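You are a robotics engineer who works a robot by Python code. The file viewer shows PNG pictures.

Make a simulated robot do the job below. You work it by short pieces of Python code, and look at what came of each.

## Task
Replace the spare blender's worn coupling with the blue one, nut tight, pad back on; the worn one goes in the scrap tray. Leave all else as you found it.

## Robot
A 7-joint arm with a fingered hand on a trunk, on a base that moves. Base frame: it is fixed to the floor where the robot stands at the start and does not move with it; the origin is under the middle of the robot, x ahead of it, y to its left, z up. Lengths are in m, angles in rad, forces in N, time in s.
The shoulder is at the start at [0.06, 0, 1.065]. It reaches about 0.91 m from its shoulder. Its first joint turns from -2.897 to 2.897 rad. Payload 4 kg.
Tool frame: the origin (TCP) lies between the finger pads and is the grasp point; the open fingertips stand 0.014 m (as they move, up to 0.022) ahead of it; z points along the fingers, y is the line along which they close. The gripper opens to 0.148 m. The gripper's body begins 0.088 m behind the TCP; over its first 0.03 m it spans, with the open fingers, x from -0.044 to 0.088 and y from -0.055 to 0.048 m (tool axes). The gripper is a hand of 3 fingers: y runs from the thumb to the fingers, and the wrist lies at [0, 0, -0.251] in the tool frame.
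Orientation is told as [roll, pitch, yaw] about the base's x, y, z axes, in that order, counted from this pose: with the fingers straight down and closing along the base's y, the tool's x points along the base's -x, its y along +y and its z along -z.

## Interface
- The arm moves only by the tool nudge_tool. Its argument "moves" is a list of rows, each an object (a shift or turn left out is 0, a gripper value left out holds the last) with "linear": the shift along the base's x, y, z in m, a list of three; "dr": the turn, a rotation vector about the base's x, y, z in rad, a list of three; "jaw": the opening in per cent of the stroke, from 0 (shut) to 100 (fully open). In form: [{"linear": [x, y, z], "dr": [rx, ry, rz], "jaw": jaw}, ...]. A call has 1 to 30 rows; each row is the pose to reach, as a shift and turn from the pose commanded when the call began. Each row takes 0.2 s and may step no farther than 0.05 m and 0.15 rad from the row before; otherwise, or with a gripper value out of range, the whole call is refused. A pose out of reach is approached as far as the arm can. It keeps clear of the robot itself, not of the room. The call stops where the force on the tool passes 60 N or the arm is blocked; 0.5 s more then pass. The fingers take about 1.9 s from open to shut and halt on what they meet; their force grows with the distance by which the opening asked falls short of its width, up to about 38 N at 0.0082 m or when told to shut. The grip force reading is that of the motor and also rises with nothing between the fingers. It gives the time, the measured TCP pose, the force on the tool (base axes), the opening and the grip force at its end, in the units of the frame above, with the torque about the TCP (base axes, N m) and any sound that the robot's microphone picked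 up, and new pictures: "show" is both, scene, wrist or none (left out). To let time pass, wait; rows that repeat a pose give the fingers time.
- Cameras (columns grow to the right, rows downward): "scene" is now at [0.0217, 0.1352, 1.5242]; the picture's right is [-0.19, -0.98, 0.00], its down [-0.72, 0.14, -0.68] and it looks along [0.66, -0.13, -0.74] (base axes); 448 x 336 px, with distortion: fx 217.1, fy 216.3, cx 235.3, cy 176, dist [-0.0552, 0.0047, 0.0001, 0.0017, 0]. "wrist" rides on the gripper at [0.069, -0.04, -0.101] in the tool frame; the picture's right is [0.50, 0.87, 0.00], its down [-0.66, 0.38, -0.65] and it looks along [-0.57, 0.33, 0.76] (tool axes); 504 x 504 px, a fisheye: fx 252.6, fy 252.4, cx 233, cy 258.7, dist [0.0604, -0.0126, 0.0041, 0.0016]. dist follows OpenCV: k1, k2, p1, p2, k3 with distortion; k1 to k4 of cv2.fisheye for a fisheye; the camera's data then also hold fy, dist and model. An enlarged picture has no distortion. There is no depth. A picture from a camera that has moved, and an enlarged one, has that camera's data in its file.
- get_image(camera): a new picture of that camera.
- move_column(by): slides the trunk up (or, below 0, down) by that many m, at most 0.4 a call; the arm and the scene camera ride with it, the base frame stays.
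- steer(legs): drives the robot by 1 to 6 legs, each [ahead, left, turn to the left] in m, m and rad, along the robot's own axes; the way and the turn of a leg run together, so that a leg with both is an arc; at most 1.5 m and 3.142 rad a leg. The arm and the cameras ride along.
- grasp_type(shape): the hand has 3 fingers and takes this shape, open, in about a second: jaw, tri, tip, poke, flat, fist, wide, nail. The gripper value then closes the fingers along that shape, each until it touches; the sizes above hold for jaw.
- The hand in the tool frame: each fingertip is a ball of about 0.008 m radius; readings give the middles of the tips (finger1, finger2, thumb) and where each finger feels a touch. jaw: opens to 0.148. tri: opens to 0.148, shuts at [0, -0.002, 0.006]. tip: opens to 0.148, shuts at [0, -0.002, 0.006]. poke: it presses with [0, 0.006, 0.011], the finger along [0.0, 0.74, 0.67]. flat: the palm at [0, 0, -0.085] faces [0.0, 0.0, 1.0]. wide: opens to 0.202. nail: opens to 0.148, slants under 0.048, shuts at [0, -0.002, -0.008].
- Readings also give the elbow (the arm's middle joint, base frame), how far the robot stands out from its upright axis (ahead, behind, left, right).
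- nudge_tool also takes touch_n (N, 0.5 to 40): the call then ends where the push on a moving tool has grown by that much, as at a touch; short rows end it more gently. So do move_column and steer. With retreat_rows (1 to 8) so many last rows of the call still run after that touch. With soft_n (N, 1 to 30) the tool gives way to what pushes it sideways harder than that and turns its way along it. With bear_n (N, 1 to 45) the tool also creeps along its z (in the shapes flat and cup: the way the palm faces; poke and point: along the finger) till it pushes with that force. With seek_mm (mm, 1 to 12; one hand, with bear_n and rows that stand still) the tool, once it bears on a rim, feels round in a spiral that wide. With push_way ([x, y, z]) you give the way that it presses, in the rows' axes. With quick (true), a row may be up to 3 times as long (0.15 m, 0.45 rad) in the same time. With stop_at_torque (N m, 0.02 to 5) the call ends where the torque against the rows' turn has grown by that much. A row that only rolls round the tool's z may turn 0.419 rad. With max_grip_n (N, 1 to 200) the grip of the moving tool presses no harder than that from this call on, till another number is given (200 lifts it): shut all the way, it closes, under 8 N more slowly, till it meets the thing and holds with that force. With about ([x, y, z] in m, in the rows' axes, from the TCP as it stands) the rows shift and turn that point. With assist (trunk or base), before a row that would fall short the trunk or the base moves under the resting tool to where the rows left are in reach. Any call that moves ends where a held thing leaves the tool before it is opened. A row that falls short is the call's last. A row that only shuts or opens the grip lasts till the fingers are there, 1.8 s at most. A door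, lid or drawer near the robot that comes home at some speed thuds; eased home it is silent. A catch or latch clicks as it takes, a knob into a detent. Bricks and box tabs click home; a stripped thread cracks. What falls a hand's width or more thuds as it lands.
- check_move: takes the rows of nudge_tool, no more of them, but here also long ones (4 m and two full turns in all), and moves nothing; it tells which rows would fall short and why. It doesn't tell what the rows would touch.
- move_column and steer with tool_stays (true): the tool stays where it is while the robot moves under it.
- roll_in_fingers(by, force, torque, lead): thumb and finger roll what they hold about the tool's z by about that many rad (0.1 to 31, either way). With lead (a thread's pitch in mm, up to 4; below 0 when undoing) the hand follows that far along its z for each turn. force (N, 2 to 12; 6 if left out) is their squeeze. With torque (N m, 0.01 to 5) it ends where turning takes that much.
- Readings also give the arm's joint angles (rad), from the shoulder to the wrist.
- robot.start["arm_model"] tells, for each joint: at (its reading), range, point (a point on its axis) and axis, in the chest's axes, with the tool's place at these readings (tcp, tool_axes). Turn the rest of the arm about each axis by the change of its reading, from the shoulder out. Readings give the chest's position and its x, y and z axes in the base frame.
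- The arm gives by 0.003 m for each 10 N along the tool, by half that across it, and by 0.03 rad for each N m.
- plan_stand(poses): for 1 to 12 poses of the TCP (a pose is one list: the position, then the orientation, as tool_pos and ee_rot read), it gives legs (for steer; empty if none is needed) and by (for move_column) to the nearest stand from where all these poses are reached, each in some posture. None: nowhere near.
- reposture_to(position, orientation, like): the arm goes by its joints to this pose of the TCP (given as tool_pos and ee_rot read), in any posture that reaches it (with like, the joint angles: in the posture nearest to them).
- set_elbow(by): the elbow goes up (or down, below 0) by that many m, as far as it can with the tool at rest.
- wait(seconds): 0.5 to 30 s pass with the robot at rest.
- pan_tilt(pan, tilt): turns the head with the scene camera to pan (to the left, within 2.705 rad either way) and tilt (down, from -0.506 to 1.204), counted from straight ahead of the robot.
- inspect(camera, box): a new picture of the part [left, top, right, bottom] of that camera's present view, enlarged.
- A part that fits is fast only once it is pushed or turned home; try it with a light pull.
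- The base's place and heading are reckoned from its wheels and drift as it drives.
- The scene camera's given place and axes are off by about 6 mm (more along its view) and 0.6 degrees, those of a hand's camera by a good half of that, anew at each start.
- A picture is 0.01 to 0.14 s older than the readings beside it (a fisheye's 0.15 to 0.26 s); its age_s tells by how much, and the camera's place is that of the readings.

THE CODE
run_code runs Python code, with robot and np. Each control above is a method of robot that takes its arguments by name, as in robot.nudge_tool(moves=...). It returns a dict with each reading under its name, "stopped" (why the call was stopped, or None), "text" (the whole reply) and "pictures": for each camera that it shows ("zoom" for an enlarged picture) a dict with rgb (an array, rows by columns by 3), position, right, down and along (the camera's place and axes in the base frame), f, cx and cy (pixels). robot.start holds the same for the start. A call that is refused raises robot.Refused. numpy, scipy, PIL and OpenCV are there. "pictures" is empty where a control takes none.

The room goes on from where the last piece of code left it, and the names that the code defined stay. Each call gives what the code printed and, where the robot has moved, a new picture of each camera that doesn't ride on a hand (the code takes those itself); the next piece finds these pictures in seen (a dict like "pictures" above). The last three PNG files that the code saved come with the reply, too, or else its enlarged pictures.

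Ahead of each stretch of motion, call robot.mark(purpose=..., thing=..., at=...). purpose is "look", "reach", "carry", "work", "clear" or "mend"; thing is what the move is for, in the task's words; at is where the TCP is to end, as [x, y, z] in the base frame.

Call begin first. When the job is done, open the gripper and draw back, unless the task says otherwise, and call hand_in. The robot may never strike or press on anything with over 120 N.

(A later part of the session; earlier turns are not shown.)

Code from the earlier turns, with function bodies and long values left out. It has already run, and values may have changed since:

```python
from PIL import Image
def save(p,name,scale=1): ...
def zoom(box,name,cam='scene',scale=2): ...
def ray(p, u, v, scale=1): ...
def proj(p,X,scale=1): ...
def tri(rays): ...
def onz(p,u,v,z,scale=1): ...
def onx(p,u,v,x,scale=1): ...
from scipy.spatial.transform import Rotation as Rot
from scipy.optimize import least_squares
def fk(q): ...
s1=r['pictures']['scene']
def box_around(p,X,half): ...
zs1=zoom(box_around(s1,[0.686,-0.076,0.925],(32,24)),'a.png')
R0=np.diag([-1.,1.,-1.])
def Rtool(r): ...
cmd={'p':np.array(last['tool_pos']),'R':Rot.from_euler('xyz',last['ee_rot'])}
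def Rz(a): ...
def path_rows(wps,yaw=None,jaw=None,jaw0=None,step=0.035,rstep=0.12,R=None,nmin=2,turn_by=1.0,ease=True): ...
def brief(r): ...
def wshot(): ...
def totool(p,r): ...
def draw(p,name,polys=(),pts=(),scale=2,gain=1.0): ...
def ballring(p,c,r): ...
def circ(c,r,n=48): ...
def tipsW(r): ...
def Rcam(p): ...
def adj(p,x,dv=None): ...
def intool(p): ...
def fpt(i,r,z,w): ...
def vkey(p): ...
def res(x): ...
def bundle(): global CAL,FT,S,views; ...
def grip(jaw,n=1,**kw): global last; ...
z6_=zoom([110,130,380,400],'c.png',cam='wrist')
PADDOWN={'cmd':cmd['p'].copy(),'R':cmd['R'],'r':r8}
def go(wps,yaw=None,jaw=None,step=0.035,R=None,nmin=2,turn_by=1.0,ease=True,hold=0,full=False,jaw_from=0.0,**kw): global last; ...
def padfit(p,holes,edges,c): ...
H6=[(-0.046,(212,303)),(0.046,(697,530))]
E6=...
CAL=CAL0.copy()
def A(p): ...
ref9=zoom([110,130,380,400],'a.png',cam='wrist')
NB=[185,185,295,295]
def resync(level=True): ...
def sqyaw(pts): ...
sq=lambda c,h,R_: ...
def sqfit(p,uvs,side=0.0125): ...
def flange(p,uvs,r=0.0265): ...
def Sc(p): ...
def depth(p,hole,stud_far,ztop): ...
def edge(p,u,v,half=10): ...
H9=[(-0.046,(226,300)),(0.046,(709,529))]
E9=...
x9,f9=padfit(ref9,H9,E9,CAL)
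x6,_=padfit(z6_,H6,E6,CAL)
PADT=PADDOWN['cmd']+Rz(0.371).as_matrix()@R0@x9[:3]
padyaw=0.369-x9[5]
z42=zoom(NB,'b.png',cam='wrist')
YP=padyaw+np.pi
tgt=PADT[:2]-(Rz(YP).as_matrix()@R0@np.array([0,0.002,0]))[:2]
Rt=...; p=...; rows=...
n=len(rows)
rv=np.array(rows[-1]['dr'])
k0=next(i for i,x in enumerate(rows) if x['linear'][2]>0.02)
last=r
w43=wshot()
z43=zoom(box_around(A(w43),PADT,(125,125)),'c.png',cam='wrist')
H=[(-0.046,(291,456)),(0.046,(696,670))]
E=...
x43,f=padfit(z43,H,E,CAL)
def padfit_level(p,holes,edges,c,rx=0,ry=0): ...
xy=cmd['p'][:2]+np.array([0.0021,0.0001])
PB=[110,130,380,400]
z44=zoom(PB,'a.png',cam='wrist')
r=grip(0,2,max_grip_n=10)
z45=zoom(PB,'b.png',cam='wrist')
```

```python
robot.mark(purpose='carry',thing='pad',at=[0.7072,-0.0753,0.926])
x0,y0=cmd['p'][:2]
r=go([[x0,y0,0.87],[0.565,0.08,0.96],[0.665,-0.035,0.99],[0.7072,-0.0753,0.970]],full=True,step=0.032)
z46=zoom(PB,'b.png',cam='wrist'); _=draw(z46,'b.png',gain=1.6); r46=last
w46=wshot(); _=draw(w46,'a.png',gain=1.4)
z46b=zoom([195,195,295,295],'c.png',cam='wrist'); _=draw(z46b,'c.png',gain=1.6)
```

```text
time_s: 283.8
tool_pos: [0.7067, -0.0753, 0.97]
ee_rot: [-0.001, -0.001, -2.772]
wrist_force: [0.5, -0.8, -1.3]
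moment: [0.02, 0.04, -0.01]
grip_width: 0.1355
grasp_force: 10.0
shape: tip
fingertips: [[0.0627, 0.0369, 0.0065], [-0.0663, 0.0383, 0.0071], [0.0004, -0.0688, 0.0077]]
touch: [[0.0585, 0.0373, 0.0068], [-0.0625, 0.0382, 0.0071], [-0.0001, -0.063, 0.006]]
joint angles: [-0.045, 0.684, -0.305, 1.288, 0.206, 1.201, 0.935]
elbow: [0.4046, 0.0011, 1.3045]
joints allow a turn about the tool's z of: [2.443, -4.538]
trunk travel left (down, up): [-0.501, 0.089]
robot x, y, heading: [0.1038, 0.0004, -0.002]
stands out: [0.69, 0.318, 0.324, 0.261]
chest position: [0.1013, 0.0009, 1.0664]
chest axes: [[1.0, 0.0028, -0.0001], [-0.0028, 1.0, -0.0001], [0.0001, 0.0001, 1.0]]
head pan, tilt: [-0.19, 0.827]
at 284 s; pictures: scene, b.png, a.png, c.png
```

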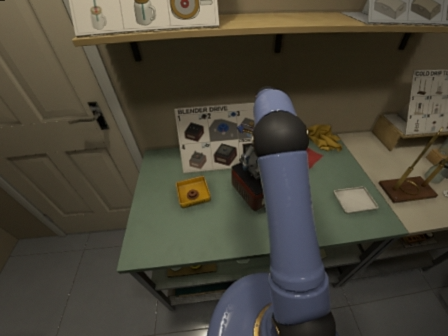

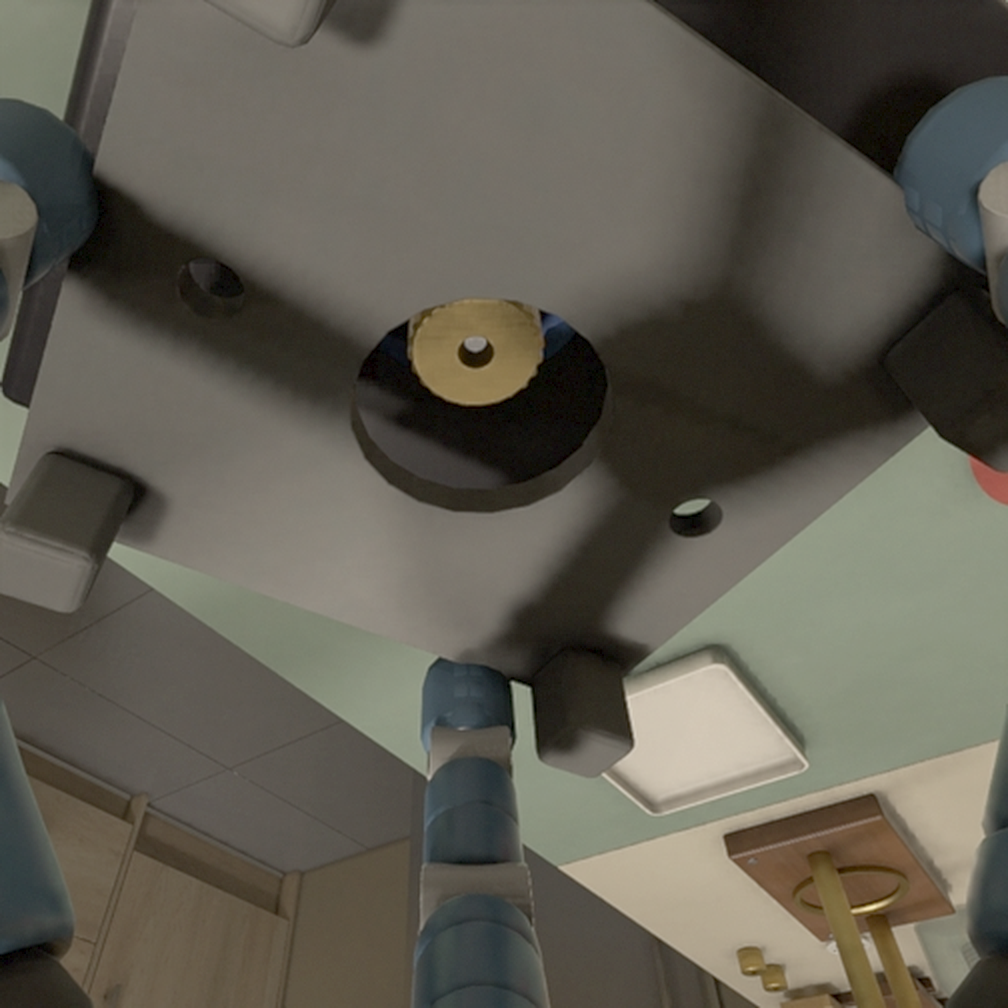

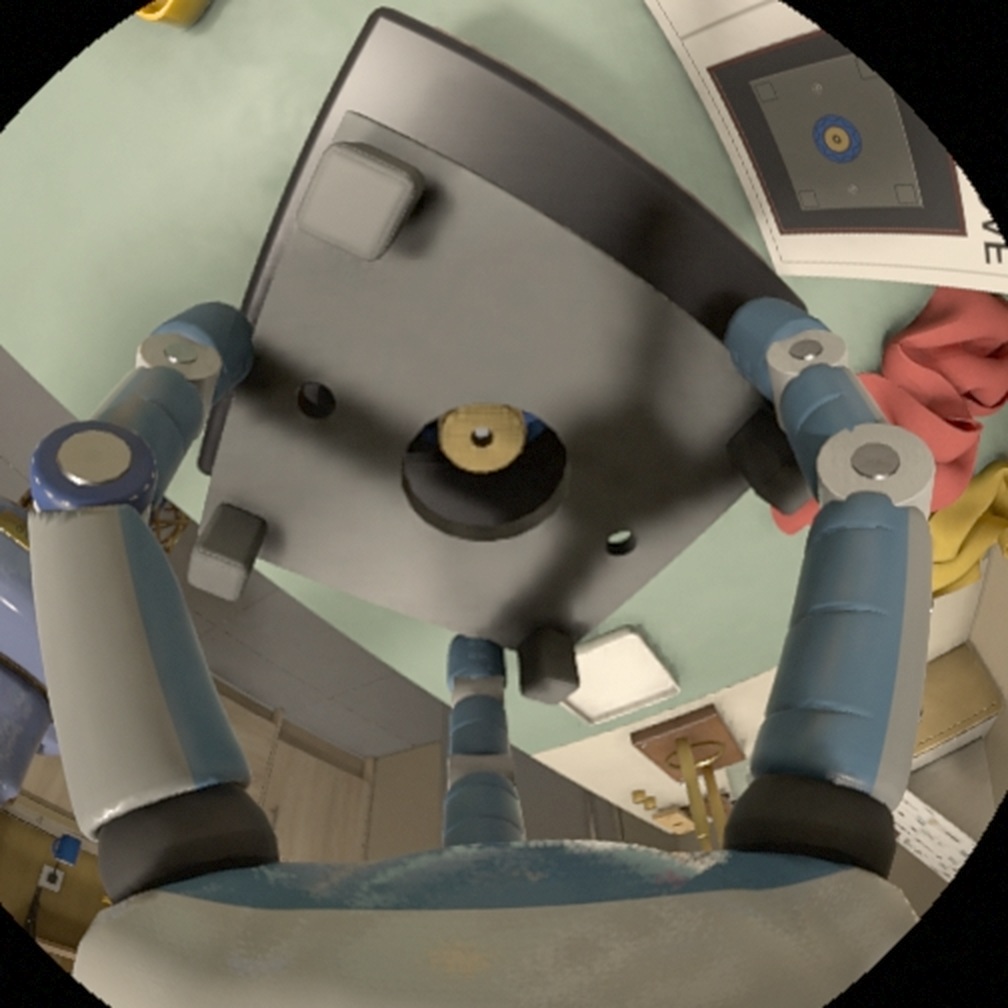

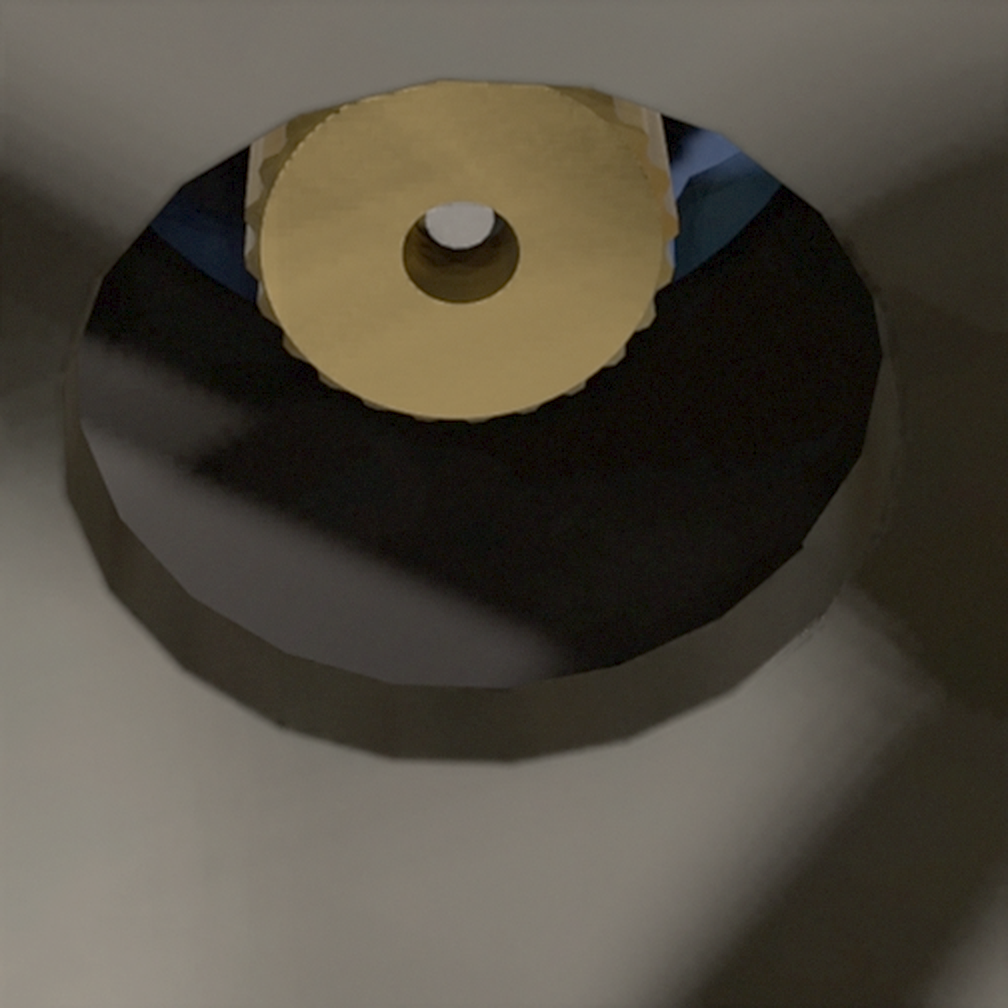

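```python
H=[(-0.046,(211,287)),(0.046,(695,517))]
E=[(1,-0.065,(135,0)),(1,-0.065,(15,470)),(0,0.06,(652,0)),(0,0.06,(898,186)),(0,-0.06,(112,542)),(0,-0.06,(440,657)),(1,0.065,(630,672)),(1,0.065,(930,426))]
x46,f=padfit(z46,H,E,CAL); print(x46,f); nt=onz(A(intool(z46b)),461,252,0.023,2); print('nut in tool',nt)
print('ref',x6,onz(A(intool(z6_)),480,366,0.023,2))
d=Rtool(r46)@(nt-x46[:3]); print(d)
xy=cmd['p'][:2]+np.clip(d[:2]*0.6,-0.001,0.001)
robot.mark(purpose='carry',thing='pad',at=[float(xy[0]),float(xy[1]),0.926])
r=go([[*xy,0.960],[*xy,0.920]],step=0.003,ease=False,touch_n=3.5,full=True)
z47=zoom(PB,'b.png',cam='wrist'); _=draw(z47,'b.png',gain=1.6); r47=last
w47=wshot(); _=draw(w47,'a.png',gain=1.4)
```

```text
[-0.0022  0.0023  0.0034 -0.0102  0.     -0.0049] [-0.3  1.   1.2  1.2 -1.   1.7  1.2 -1.5 -1.  -0.  -0.2  1. ]
nut in tool [-0.0023  0.002   0.023 ]
ref [-0.0033  0.0033  0.0017 -0.0011 -0.0012 -0.0069] [-0.0044  0.0041  0.023 ]
[-0.0002  0.0003 -0.0196]
time_s: 287.7
tool_pos: [0.7071, -0.0734, 0.927]
ee_rot: [-0.001, -0.003, -2.772]
wrist_force: [0.1, 0.4, -1.2]
moment: [0.02, 0.04, 0.02]
grip_width: 0.1359
grasp_force: 9.9
shape: tip
fingertips: [[0.0639, 0.0371, 0.0064], [-0.0676, 0.0381, 0.0078], [0.0004, -0.0688, 0.0077]]
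touch: [[0.0579, 0.0363, 0.0073], [-0.0619, 0.0385, 0.007], [0.0003, -0.0625, 0.0061]]
joint angles: [-0.044, 0.73, -0.295, 1.347, 0.218, 1.098, 0.925]
elbow: [0.4134, 0.0019, 1.2932]
joints allow a turn about the tool's z of: [2.443, -4.538]
trunk travel left (down, up): [-0.501, 0.089]
robot x, y, heading: [0.1038, 0.0004, -0.002]
stands out: [0.69, 0.318, 0.324, 0.261]
chest position: [0.1013, 0.0009, 1.0664]
chest axes: [[1.0, 0.0028, -0.0002], [-0.0028, 1.0, 0.0], [0.0002, 0.0, 1.0]]
head pan, tilt: [-0.19, 0.827]
stopped in row 17: the force on the tool changed by as much as was asked; the commanded pose now lies on the row's line, as far along as the tool got
at 288 s; pictures: scene, b.png, a.png
```

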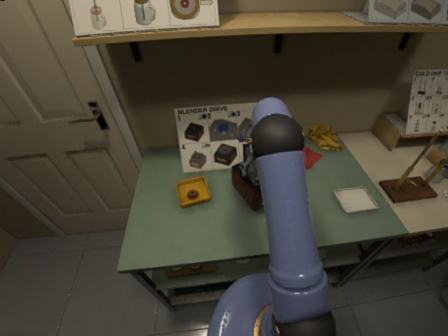

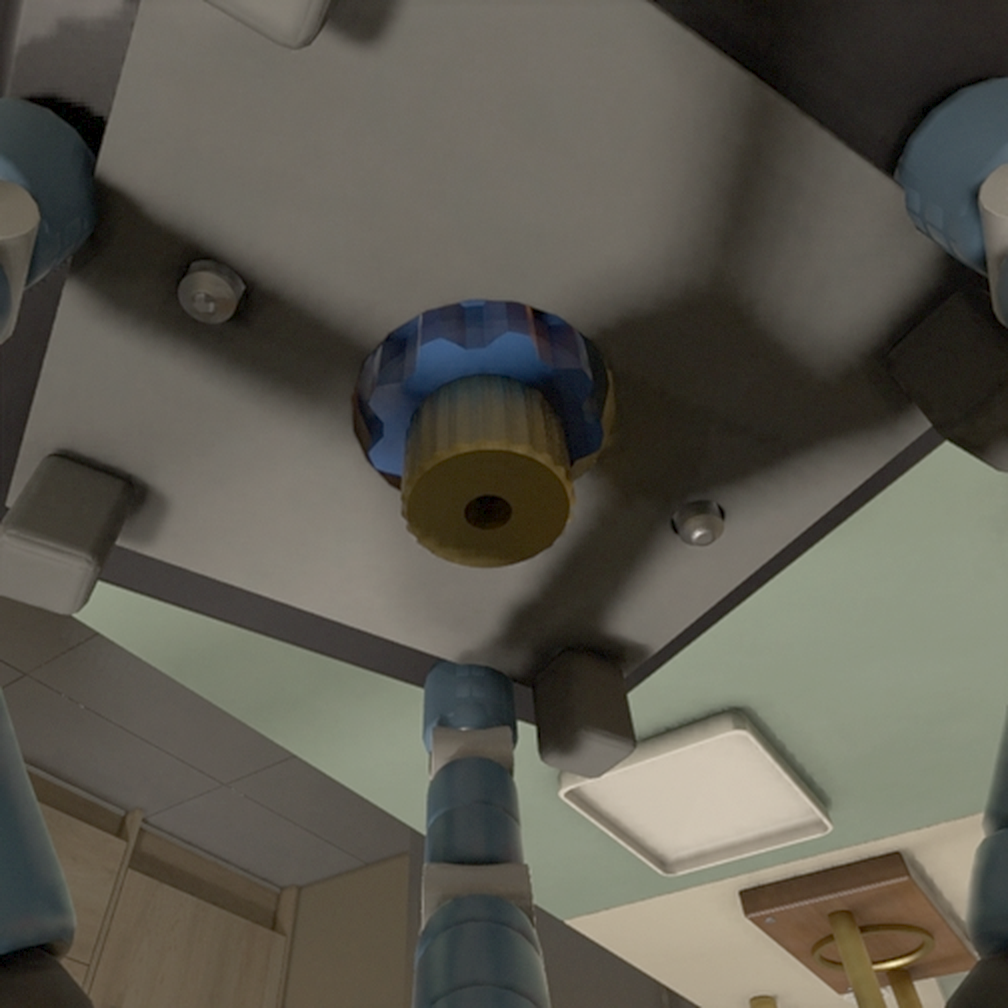

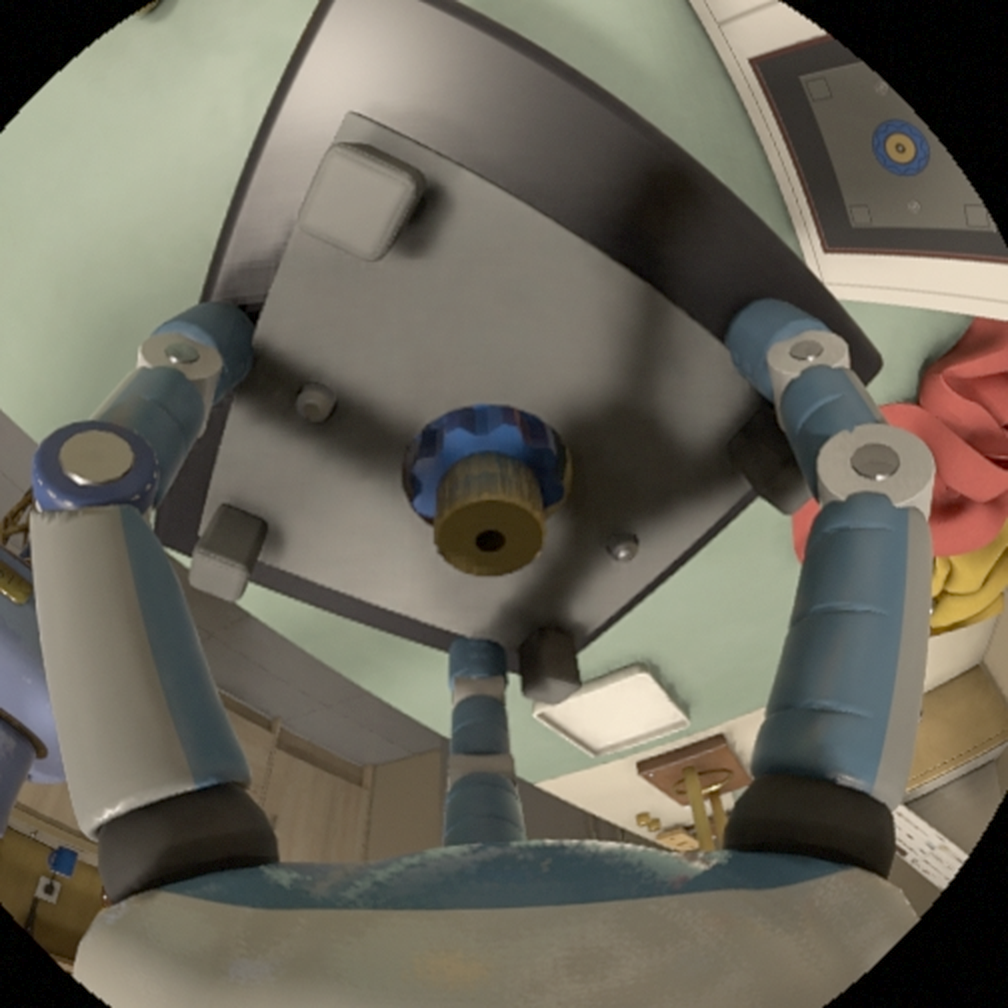

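```python
robot.mark(purpose='work',thing='pad',at=[float(xy[0]),float(xy[1]),0.9255])
r=go([cmd['p']+[0,0,-0.0018]],hold=1); print(r.get('mean force'))
z48=zoom(PB,'a.png',cam='wrist'); _=draw(z48,'a.png',gain=1.6); r48=last
robot.mark(purpose='clear',thing='pad',at=[float(xy[0]),float(xy[1]),0.97])
r=grip(100,1); brief(r); print(r.get('touch'))
z49=zoom(PB,'b.png',cam='wrist'); _=draw(z49,'b.png',gain=1.6); r49=last
```

```text
{'stopped': None, 'time_s': 288.6, 'tool_pos': [0.707, -0.0737, 0.9266], 'ee_rot': [-0.001, -0.001, -2.772], 'wrist_force': [0.6, 1.2, 2.4], 'moment': [-0.03, 0.05, 0.02], 'grip_width': 0.1355, 'grasp_force': 9.7}
None
{'stopped': None, 'time_s': 289.9, 'tool_pos': [0.7056, -0.0756, 0.9241], 'ee_rot': [-0.001, -0.001, -2.772], 'wrist_force': [-0.1, -0.3, 0.4], 'moment': [0.01, 0.0, -0.01], 'grip_width': 0.1472, 'grasp_force': 0.1}
None
at 290 s; pictures: scene, a.png, b.png
```

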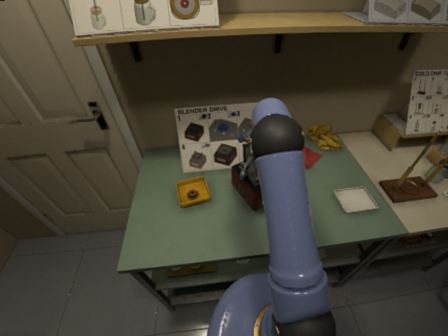

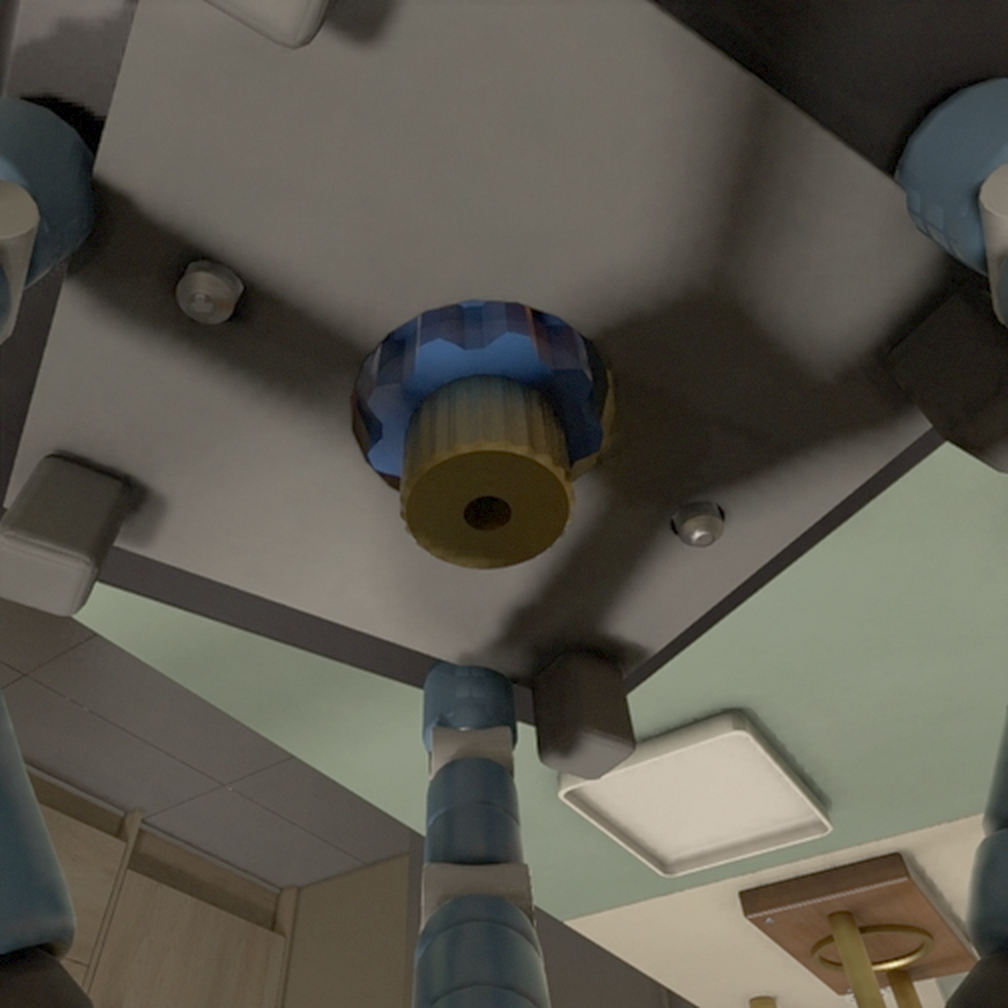

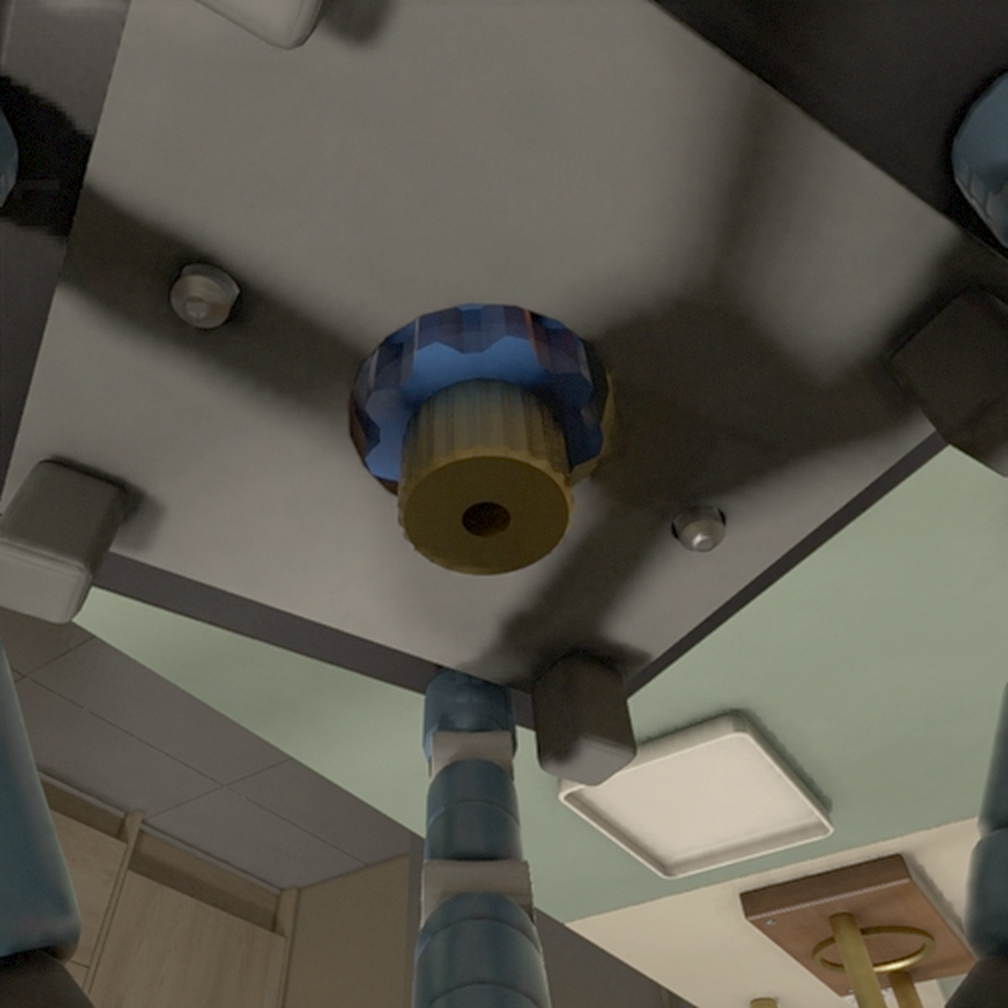

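```python
robot.mark(purpose='clear',thing='pad',at=[0.50,-0.27,1.06])
r=go([[*xy,0.975],[0.66,-0.12,1.03],[0.50,-0.27,1.06]])
zf1=zoom(box_around(s1,[0.686,-0.076,0.925],(32,24)),'a.png')
im=np.concatenate([np.asarray(zs1['rgb']),np.asarray(zf1['rgb'])],0); im=(255*(im/255.)**(1/1.4)).astype(np.uint8); Image.fromarray(im).resize((im.shape[1]*2,im.shape[0]*2),Image.LANCZOS).save('b.png')
zf2=zoom([150,90,400,277],'c.png')
```

```text
{'stopped': None, 'time_s': 293.1, 'tool_pos': [0.4982, -0.2695, 1.0597], 'ee_rot': [0.001, -0.001, -2.772], 'wrist_force': [0.5, 0.4, 0.3], 'moment': [-0.03, 0.04, 0.02], 'grip_width': 0.1471, 'grasp_force': 0.1}
at 293 s; pictures: scene, a.png, b.png, c.png
```

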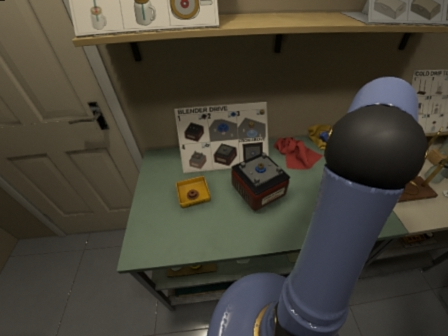

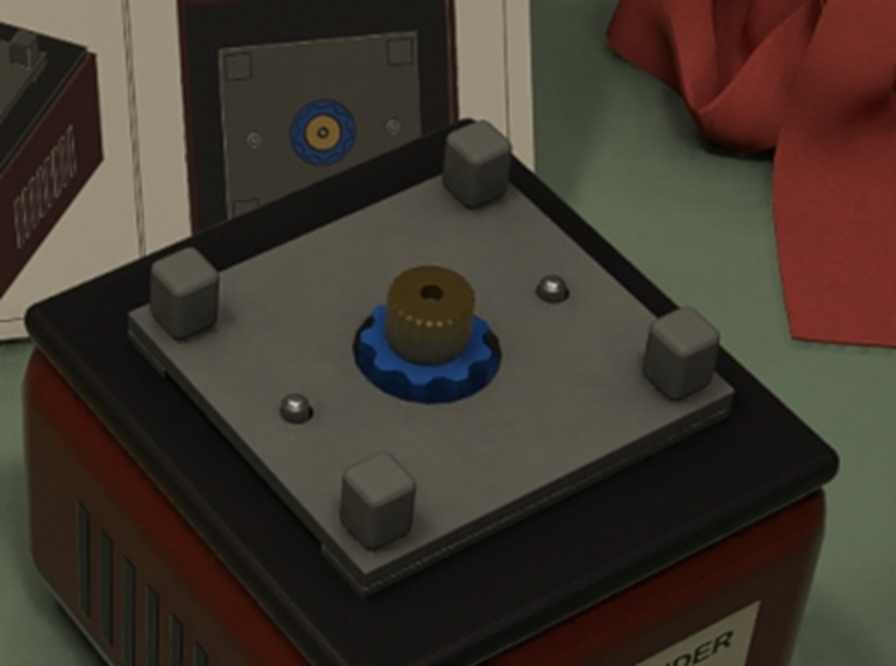

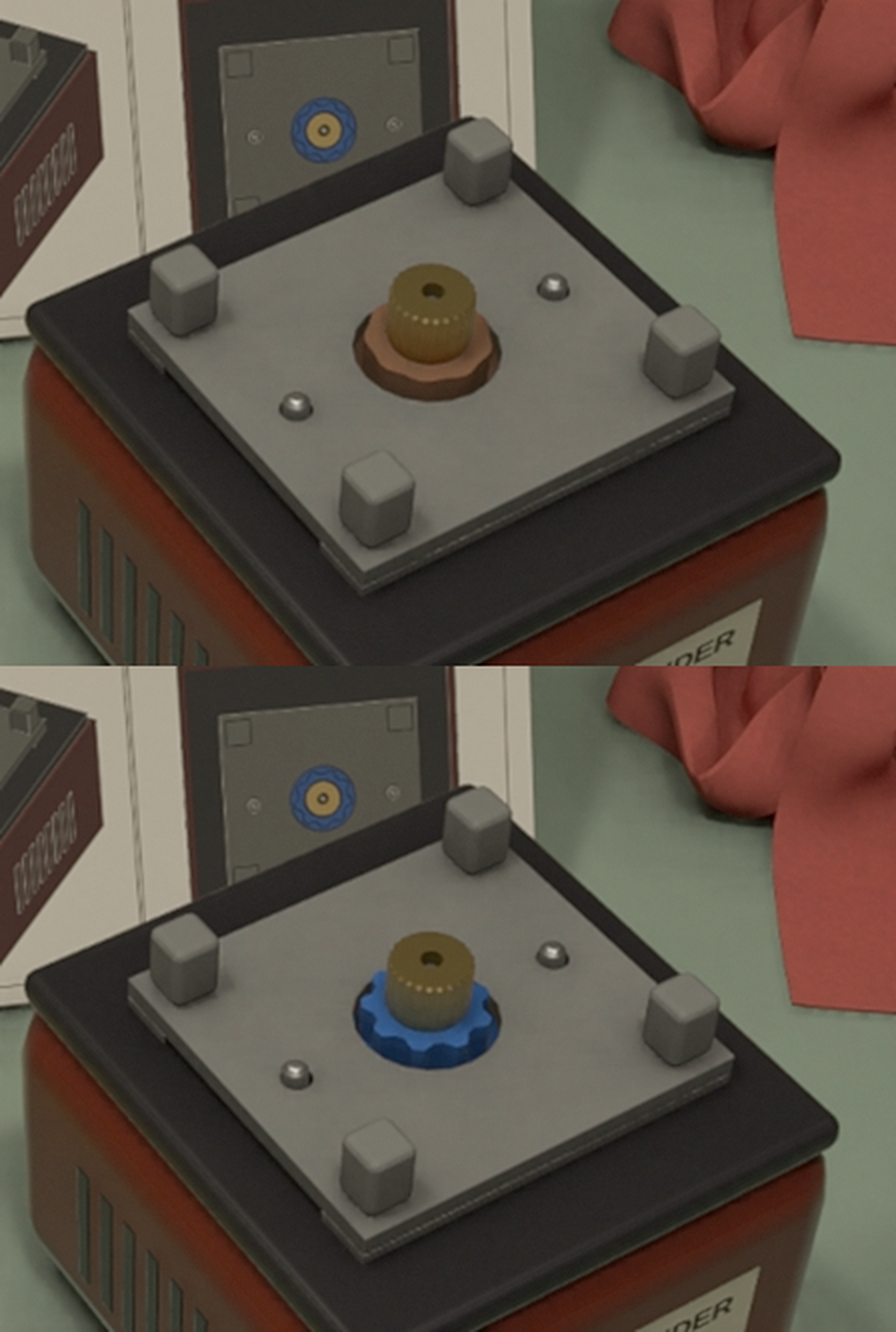

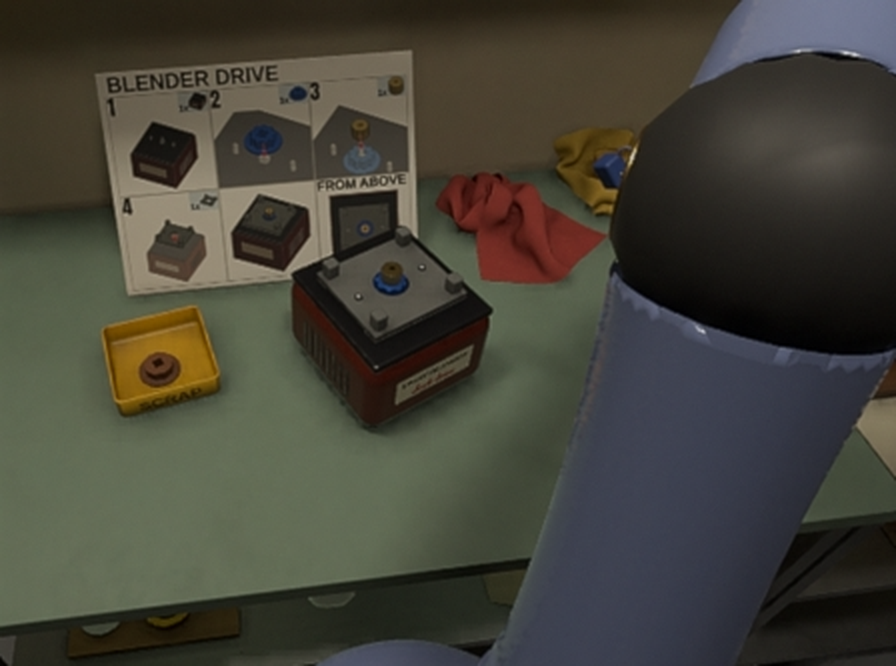

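Request:
hand_in()

```text
Handed in.
```

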